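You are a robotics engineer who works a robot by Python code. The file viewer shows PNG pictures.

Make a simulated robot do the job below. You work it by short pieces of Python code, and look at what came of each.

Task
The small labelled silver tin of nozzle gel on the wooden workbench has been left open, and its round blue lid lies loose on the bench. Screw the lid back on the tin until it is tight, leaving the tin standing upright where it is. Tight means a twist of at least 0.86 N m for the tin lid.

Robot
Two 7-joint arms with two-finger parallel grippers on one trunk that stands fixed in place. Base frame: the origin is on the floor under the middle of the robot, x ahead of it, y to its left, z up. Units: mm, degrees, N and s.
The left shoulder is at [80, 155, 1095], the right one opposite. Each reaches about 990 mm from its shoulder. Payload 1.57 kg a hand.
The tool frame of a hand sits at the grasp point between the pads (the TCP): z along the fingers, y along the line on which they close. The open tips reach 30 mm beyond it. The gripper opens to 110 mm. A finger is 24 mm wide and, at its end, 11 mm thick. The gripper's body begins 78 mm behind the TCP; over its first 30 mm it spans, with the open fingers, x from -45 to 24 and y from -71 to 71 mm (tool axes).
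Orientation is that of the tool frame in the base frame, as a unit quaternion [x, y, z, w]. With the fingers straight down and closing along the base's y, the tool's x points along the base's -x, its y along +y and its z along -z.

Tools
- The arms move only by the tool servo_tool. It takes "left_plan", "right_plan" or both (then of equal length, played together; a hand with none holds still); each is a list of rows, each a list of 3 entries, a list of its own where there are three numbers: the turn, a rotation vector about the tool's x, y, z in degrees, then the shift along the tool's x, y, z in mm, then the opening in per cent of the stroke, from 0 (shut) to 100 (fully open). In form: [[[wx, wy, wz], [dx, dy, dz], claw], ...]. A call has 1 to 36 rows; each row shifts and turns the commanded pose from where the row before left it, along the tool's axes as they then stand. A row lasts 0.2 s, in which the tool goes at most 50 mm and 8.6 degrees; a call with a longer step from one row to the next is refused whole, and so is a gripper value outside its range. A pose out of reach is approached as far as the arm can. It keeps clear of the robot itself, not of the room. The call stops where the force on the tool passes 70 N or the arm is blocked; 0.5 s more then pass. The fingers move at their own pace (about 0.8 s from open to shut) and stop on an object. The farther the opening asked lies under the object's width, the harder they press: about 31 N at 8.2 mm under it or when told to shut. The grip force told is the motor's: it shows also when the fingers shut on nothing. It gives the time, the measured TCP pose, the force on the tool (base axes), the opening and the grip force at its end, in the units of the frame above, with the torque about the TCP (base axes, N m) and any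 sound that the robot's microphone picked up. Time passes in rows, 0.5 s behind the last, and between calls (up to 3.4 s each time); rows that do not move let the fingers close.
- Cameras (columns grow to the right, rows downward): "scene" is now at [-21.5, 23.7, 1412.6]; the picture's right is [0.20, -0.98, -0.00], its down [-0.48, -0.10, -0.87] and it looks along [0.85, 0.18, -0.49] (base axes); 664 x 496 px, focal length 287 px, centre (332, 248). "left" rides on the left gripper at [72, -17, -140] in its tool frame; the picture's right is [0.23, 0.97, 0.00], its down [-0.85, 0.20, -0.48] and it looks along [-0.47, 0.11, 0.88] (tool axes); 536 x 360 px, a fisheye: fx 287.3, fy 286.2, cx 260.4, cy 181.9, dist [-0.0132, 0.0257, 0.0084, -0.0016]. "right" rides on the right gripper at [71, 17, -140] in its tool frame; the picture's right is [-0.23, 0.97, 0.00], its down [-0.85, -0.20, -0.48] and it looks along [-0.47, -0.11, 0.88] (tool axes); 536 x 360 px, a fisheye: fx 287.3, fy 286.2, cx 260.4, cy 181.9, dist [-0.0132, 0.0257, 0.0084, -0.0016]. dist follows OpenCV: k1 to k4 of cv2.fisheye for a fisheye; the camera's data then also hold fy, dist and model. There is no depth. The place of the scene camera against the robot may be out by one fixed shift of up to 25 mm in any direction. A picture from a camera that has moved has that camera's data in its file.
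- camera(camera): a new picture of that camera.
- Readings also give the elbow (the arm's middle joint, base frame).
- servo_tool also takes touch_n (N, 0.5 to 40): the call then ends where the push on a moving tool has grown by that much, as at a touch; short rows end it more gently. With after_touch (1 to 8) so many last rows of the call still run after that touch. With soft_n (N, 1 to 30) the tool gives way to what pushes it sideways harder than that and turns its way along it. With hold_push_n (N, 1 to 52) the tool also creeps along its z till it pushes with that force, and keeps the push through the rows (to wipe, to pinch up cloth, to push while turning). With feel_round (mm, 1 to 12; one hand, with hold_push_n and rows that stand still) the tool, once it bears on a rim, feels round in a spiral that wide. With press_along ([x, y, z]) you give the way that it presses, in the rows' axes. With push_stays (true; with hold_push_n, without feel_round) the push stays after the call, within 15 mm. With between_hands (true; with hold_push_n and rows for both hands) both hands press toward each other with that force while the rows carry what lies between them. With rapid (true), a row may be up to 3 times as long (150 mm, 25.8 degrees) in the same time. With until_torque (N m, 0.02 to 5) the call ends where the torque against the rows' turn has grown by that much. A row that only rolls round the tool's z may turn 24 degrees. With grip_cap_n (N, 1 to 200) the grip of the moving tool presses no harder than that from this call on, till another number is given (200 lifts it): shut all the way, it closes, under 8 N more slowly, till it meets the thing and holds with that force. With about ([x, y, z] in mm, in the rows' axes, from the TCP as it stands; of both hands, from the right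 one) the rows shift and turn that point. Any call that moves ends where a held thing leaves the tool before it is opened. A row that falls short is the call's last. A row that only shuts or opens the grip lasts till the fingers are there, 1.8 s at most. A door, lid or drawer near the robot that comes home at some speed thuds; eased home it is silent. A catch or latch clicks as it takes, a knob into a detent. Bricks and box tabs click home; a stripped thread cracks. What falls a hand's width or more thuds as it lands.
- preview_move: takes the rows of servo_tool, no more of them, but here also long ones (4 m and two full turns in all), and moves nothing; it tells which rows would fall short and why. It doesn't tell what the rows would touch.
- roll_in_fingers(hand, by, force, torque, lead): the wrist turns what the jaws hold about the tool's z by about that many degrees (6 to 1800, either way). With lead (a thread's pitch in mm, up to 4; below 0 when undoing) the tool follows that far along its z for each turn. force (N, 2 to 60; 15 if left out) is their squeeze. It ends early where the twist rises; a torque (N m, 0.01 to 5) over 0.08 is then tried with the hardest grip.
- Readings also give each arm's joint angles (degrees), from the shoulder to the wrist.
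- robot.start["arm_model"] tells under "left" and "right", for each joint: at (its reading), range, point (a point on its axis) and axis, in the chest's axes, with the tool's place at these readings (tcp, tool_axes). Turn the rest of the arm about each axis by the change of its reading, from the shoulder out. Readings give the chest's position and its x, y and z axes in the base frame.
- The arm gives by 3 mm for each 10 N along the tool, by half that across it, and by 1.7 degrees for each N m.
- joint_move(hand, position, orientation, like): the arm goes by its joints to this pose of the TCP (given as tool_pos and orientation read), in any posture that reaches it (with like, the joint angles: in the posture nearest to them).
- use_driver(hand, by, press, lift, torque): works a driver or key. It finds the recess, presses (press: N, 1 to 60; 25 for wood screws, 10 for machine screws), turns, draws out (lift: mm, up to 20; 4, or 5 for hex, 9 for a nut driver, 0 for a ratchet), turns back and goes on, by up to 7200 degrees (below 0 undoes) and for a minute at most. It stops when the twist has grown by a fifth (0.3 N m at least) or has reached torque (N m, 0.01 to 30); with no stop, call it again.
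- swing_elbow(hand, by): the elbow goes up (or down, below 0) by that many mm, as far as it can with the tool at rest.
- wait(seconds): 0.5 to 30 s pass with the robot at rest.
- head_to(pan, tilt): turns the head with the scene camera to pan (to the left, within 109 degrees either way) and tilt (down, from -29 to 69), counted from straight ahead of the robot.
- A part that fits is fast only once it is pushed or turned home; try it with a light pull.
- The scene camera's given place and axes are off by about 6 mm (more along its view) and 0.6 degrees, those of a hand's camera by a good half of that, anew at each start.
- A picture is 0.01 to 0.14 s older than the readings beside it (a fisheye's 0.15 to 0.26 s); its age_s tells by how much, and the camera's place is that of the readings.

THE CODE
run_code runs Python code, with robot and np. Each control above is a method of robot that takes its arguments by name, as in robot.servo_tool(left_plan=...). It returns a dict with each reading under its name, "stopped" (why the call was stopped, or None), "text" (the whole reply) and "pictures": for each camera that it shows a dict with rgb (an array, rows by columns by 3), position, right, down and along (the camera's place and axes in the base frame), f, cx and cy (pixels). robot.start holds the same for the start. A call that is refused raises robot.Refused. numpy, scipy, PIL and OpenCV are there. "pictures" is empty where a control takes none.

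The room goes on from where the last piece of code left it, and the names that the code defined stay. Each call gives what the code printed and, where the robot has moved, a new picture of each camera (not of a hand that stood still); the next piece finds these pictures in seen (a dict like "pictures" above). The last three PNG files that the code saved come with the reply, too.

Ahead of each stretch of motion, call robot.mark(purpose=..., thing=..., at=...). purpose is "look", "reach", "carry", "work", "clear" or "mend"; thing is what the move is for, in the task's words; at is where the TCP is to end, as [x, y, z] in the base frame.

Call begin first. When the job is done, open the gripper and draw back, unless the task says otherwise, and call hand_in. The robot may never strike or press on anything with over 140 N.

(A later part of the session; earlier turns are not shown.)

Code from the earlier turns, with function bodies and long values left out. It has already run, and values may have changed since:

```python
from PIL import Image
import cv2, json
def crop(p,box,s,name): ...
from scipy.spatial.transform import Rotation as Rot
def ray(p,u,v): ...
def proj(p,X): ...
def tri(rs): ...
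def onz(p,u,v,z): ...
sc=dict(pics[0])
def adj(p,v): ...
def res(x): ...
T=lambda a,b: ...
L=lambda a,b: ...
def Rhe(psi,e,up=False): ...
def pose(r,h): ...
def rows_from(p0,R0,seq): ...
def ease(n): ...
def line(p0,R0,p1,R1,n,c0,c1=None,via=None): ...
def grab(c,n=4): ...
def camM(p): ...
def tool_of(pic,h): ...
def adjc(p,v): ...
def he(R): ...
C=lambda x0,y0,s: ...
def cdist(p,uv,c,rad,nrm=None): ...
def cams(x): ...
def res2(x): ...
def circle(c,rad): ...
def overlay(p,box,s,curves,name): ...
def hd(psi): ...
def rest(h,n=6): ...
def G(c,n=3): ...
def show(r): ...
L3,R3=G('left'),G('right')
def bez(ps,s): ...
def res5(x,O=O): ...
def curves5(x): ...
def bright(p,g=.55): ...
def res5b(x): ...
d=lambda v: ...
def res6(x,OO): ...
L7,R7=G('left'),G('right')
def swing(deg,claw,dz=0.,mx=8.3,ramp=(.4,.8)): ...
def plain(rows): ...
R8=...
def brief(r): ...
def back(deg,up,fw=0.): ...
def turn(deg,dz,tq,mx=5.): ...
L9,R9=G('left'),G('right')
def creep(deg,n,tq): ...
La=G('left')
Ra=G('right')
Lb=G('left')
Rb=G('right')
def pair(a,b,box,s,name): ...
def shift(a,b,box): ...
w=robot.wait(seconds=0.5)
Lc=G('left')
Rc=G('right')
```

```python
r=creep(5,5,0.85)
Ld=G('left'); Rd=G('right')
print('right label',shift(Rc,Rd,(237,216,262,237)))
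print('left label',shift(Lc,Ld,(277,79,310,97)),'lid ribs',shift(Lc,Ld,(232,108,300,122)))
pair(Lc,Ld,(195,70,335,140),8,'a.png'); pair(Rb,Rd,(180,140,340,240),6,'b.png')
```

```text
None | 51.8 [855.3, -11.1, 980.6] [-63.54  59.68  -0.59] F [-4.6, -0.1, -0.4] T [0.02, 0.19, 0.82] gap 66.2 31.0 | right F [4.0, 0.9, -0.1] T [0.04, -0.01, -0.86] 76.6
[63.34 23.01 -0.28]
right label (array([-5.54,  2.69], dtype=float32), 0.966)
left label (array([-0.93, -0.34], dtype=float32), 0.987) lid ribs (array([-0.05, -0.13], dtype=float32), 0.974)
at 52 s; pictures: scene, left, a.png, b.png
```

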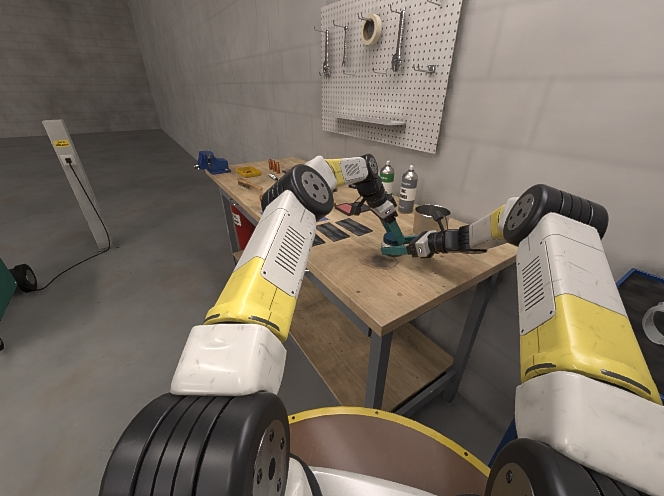

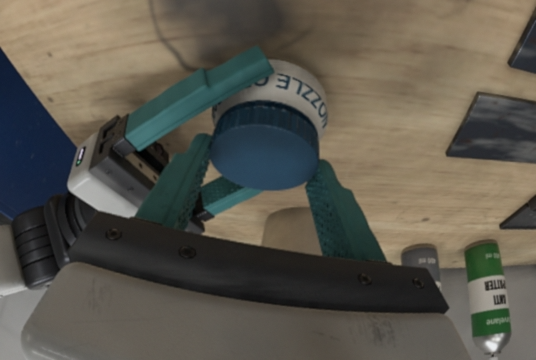

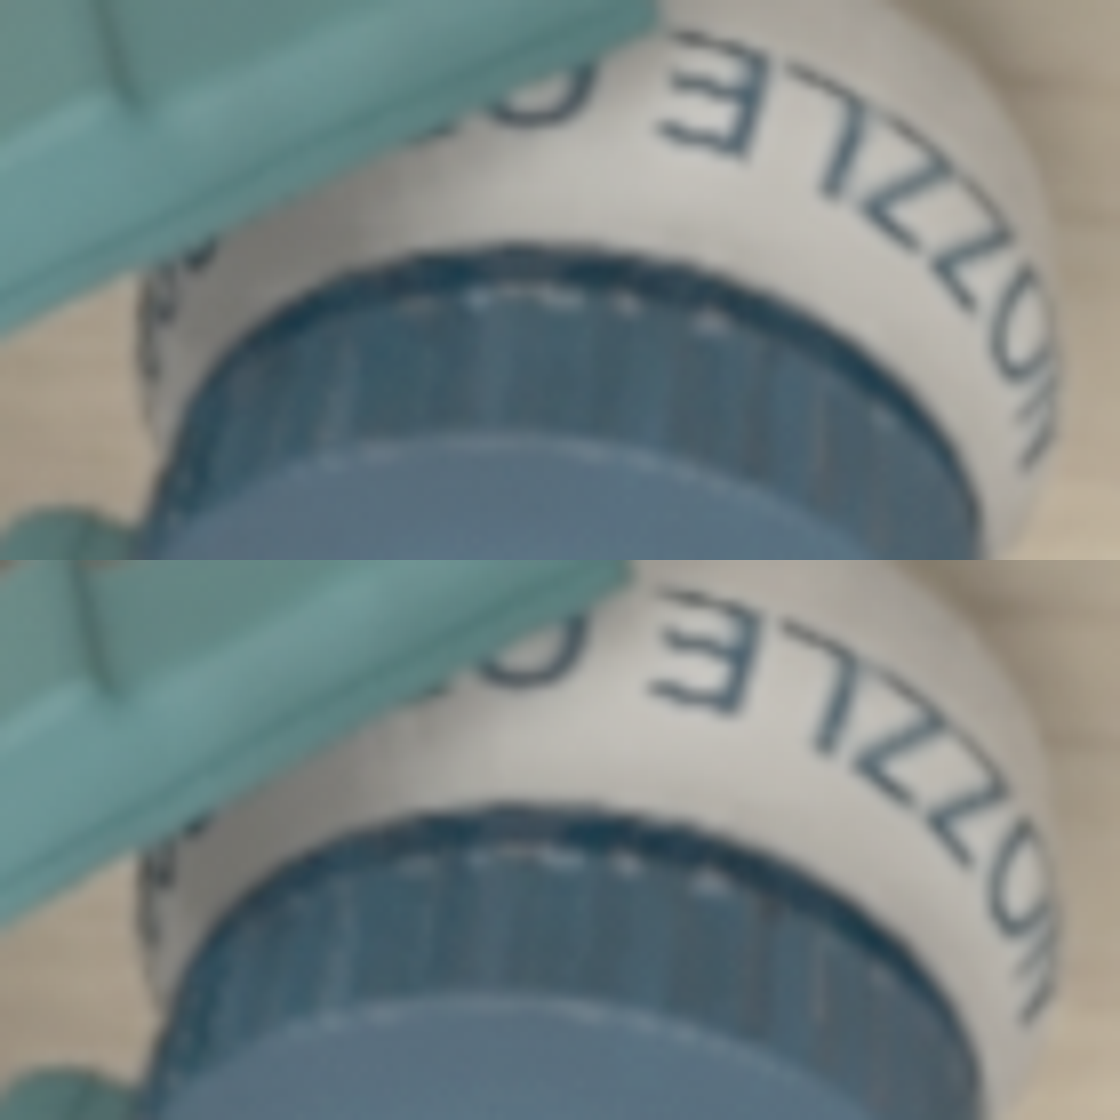

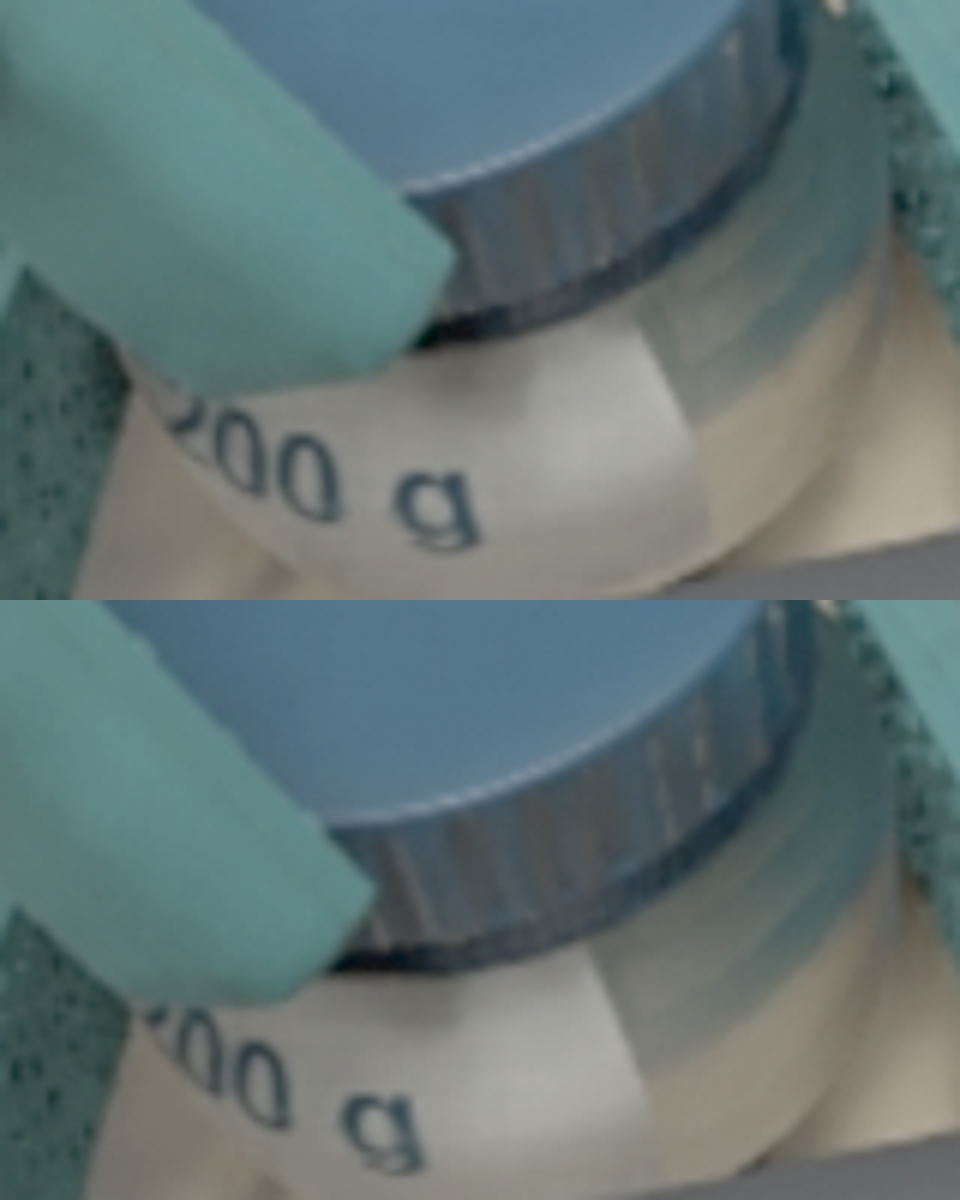

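```python
r=creep(3,4,0.45)
Le=G('left'); Re=G('right')
print('right label',shift(Rd,Re,(232,219,257,240)))
print('left label',shift(Ld,Le,(277,79,310,97)),'lid ribs',shift(Ld,Le,(232,108,300,122)))
```

```text
None | 52.7 [855.7, -10.9, 980.7] [-66.37  59.69  -0.75] F [-5.5, -0.8, -0.3] T [0.01, 0.19, 0.97] gap 66.2 31.1 | right F [5.1, 2.3, 1.3] T [0.05, 0.05, -1.03] 76.6
[62.96 23.37 -0.23]
right label (array([-0.03,  0.  ], dtype=float32), 0.995)
left label (array([-2.08, -0.7 ], dtype=float32), 0.969) lid ribs (array([ 0.1 , -0.05], dtype=float32), 0.977)
at 53 s; pictures: scene
```

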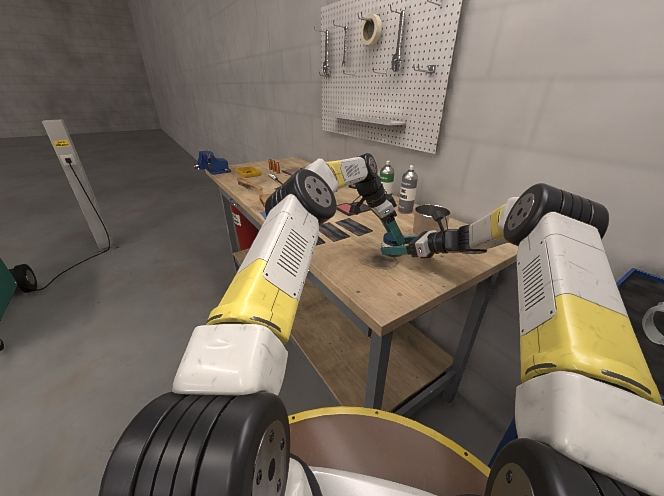

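```python
r=creep(2,3,0.3)
Lf=G('left'); Rf=G('right')
print('right label',shift(Re,Rf,(232,219,257,240)))
print('left label',shift(Le,Lf,(277,79,310,97)),'lid ribs',shift(Le,Lf,(232,108,300,122)))
crop(bright(Lf),(195,60,335,200),7,'a.png'); crop(bright(Rf),(160,50,340,250),5,'b.png')
```

```text
None | 53.4 [855.9, -11.9, 979.9] [-68.36  59.68  -0.86] F [-5.5, -1.6, 0.1] T [-0.04, 0.19, 1.07] gap 66.2 31.3 | right F [5.2, 1.0, 0.1] T [0.03, 0.08, -1.16] 76.6
[63.04 23.37 -0.42]
right label (array([-0.1 , -0.13], dtype=float32), 0.997)
left label (array([-1.77, -0.62], dtype=float32), 0.976) lid ribs (array([-0.08, -0.07], dtype=float32), 0.988)
at 53 s; pictures: scene, a.png, b.png
```

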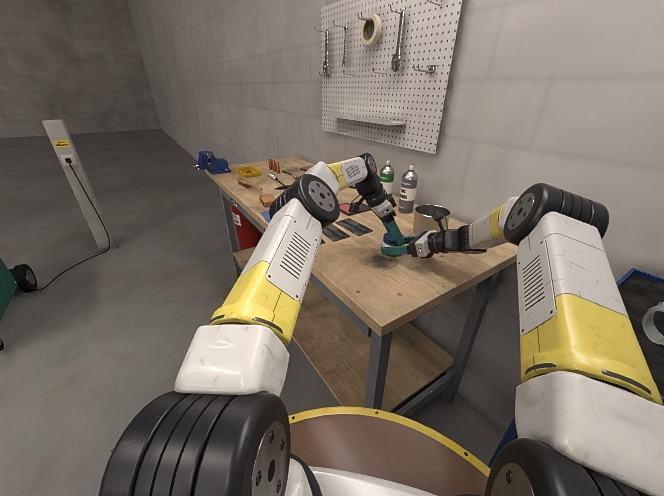

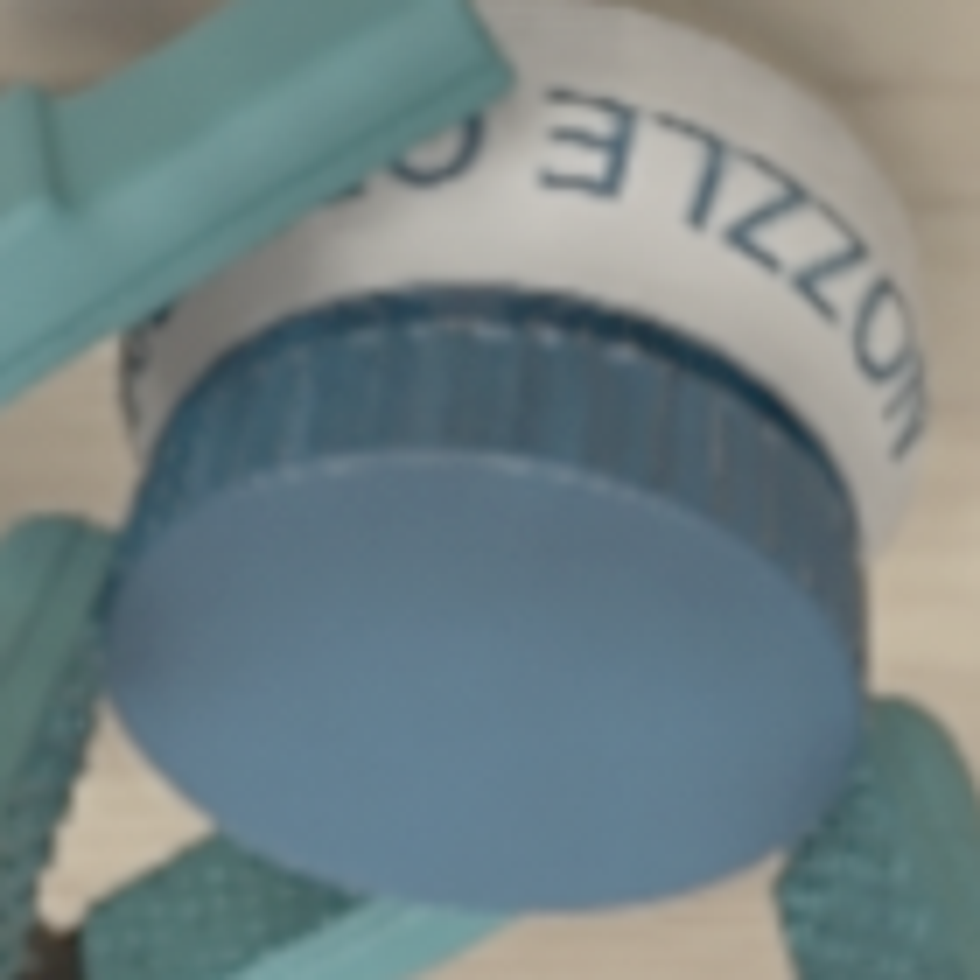

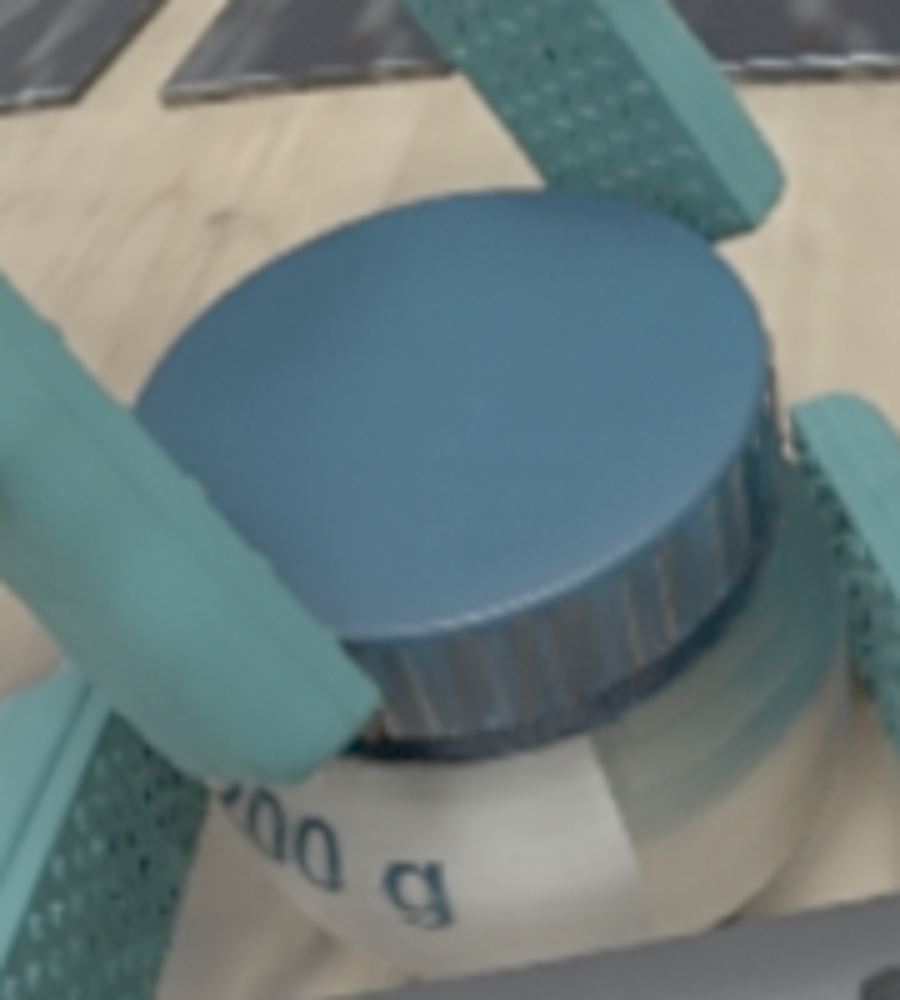

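```python
pL,RL=pose(r,'left'); pR,RR=pose(r,'right')
endL=pL+[-110,110,110]; endR=pR-RR.apply([0,0,120])+[-15,0,35]
n=14; seq=[]
for s in ease(n):
    seq.append((bez([pL,pL+[0,0,75]-12*hd(-69),endL+[30,-30,-5],endL],s),Rot.from_rotvec([0,0,np.radians(35)*s])*RL,69+31*min(1,max(0,(s-.1)*2))))
lp=[[[0,0,0],[0,0,0],69]]+rows_from(pL,RL,seq)
rp=[[[0,0,0],[0,0,0],0]]*2+[[[0,0,0],[0,0,0],100]]*4+rows_from(pR,RR,line(pR,RR,endR,RR,9,100,via=pR-RR.apply([0,0,80])))
pv=robot.preview_move(left_plan=lp,right_plan=rp); print(pv['text'])
if 'every row' in pv['text']:
    robot.mark(purpose='clear',thing='blue lid and tin of nozzle gel',at=endL.tolist())
    r=robot.servo_tool(left_plan=lp[:1]); brief(r)
    r=robot.servo_tool(left_plan=lp[1:],right_plan=rp[1:]); brief(r)
    Lg,Rg,Sg=G('left'),G('right'),G('scene',6)
    pair(sc,Sg,(280,150,480,280),4,'a.png')
    overlay(bright(Rg,.7),(160,40,360,220),5,[circle([857,-16,959.5],33.3),circle([857,-16,918],40)],'b.png')
```

```text
every row is in reach
None | 55.4 [854.5, -10.7, 979.7] [-70.02  59.09  -0.54] F [0.0, 0.1, 0.7] T [-0.03, 0.01, -0.02] gap 75.7 0.1 | right F [-0.5, 1.1, -0.1] T [0.1, 0.0, -0.02] 76.6
None | 59.2 [748.5, 104.2, 1088.5] [-35.29  59.24  -0.6 ] F [-0.7, 0.5, -0.1] T [0.02, -0.01, -0.01] gap 109.9 0.1 | right F [-0.1, -0.4, 0.1] T [0.0, -0.01, 0.0] 110.1
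at 59 s; pictures: scene, right, left, a.png, b.png
```

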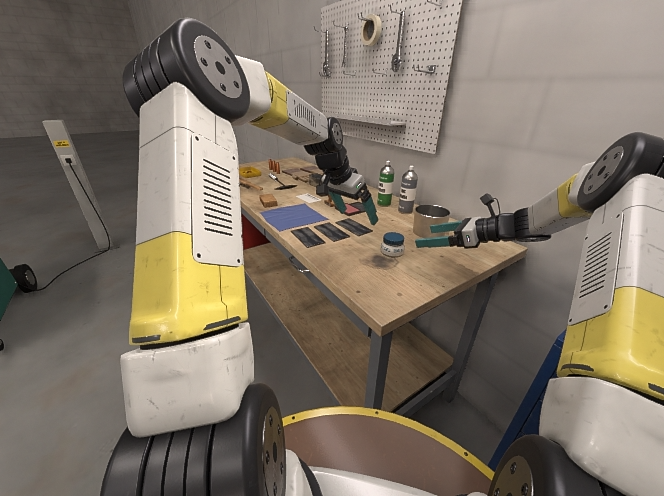

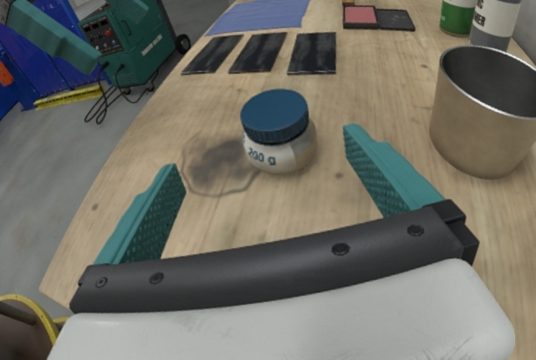

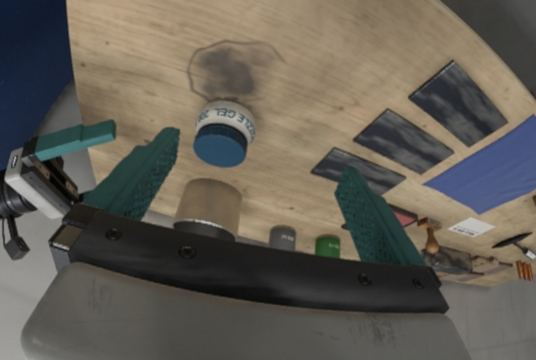

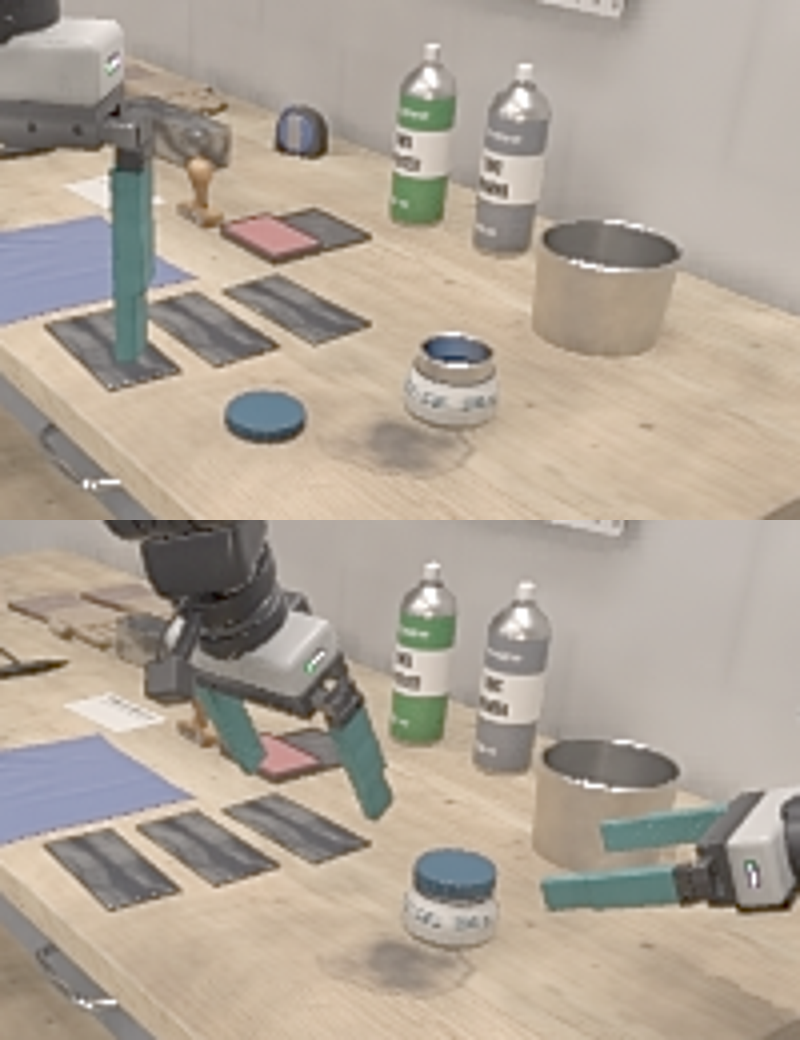

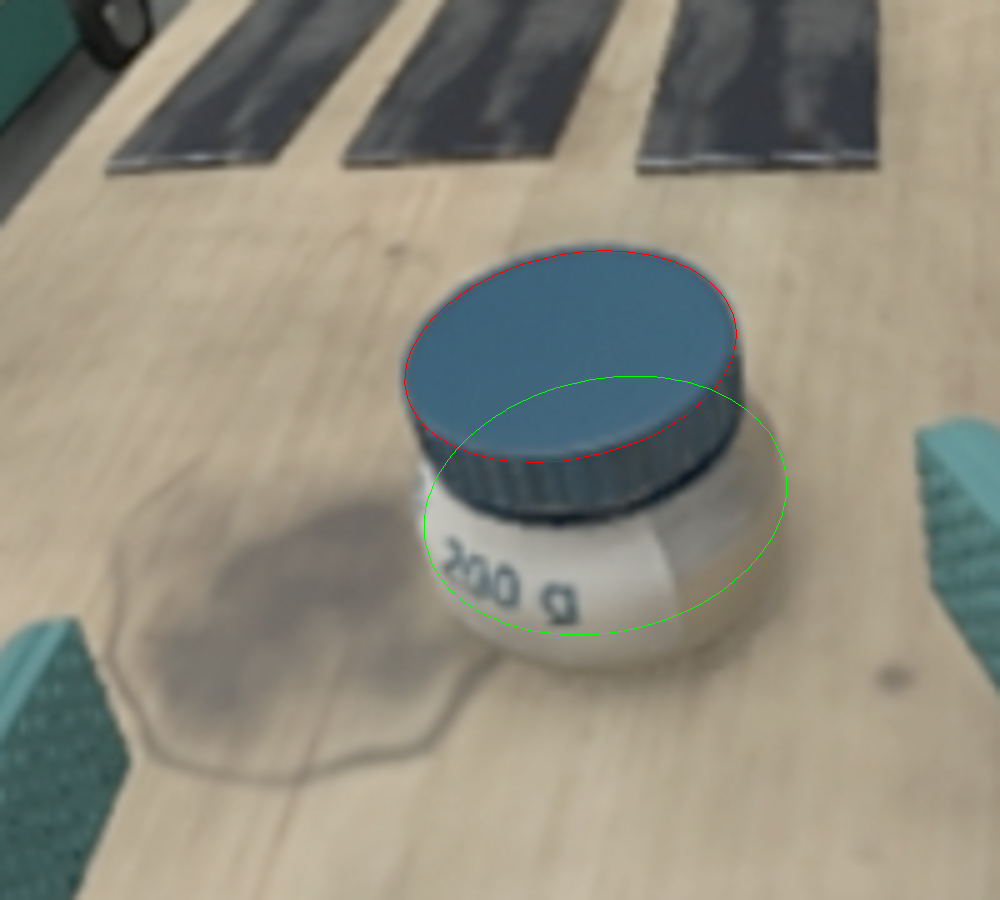

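Request:
hand_in()

```text
Handed in.
```

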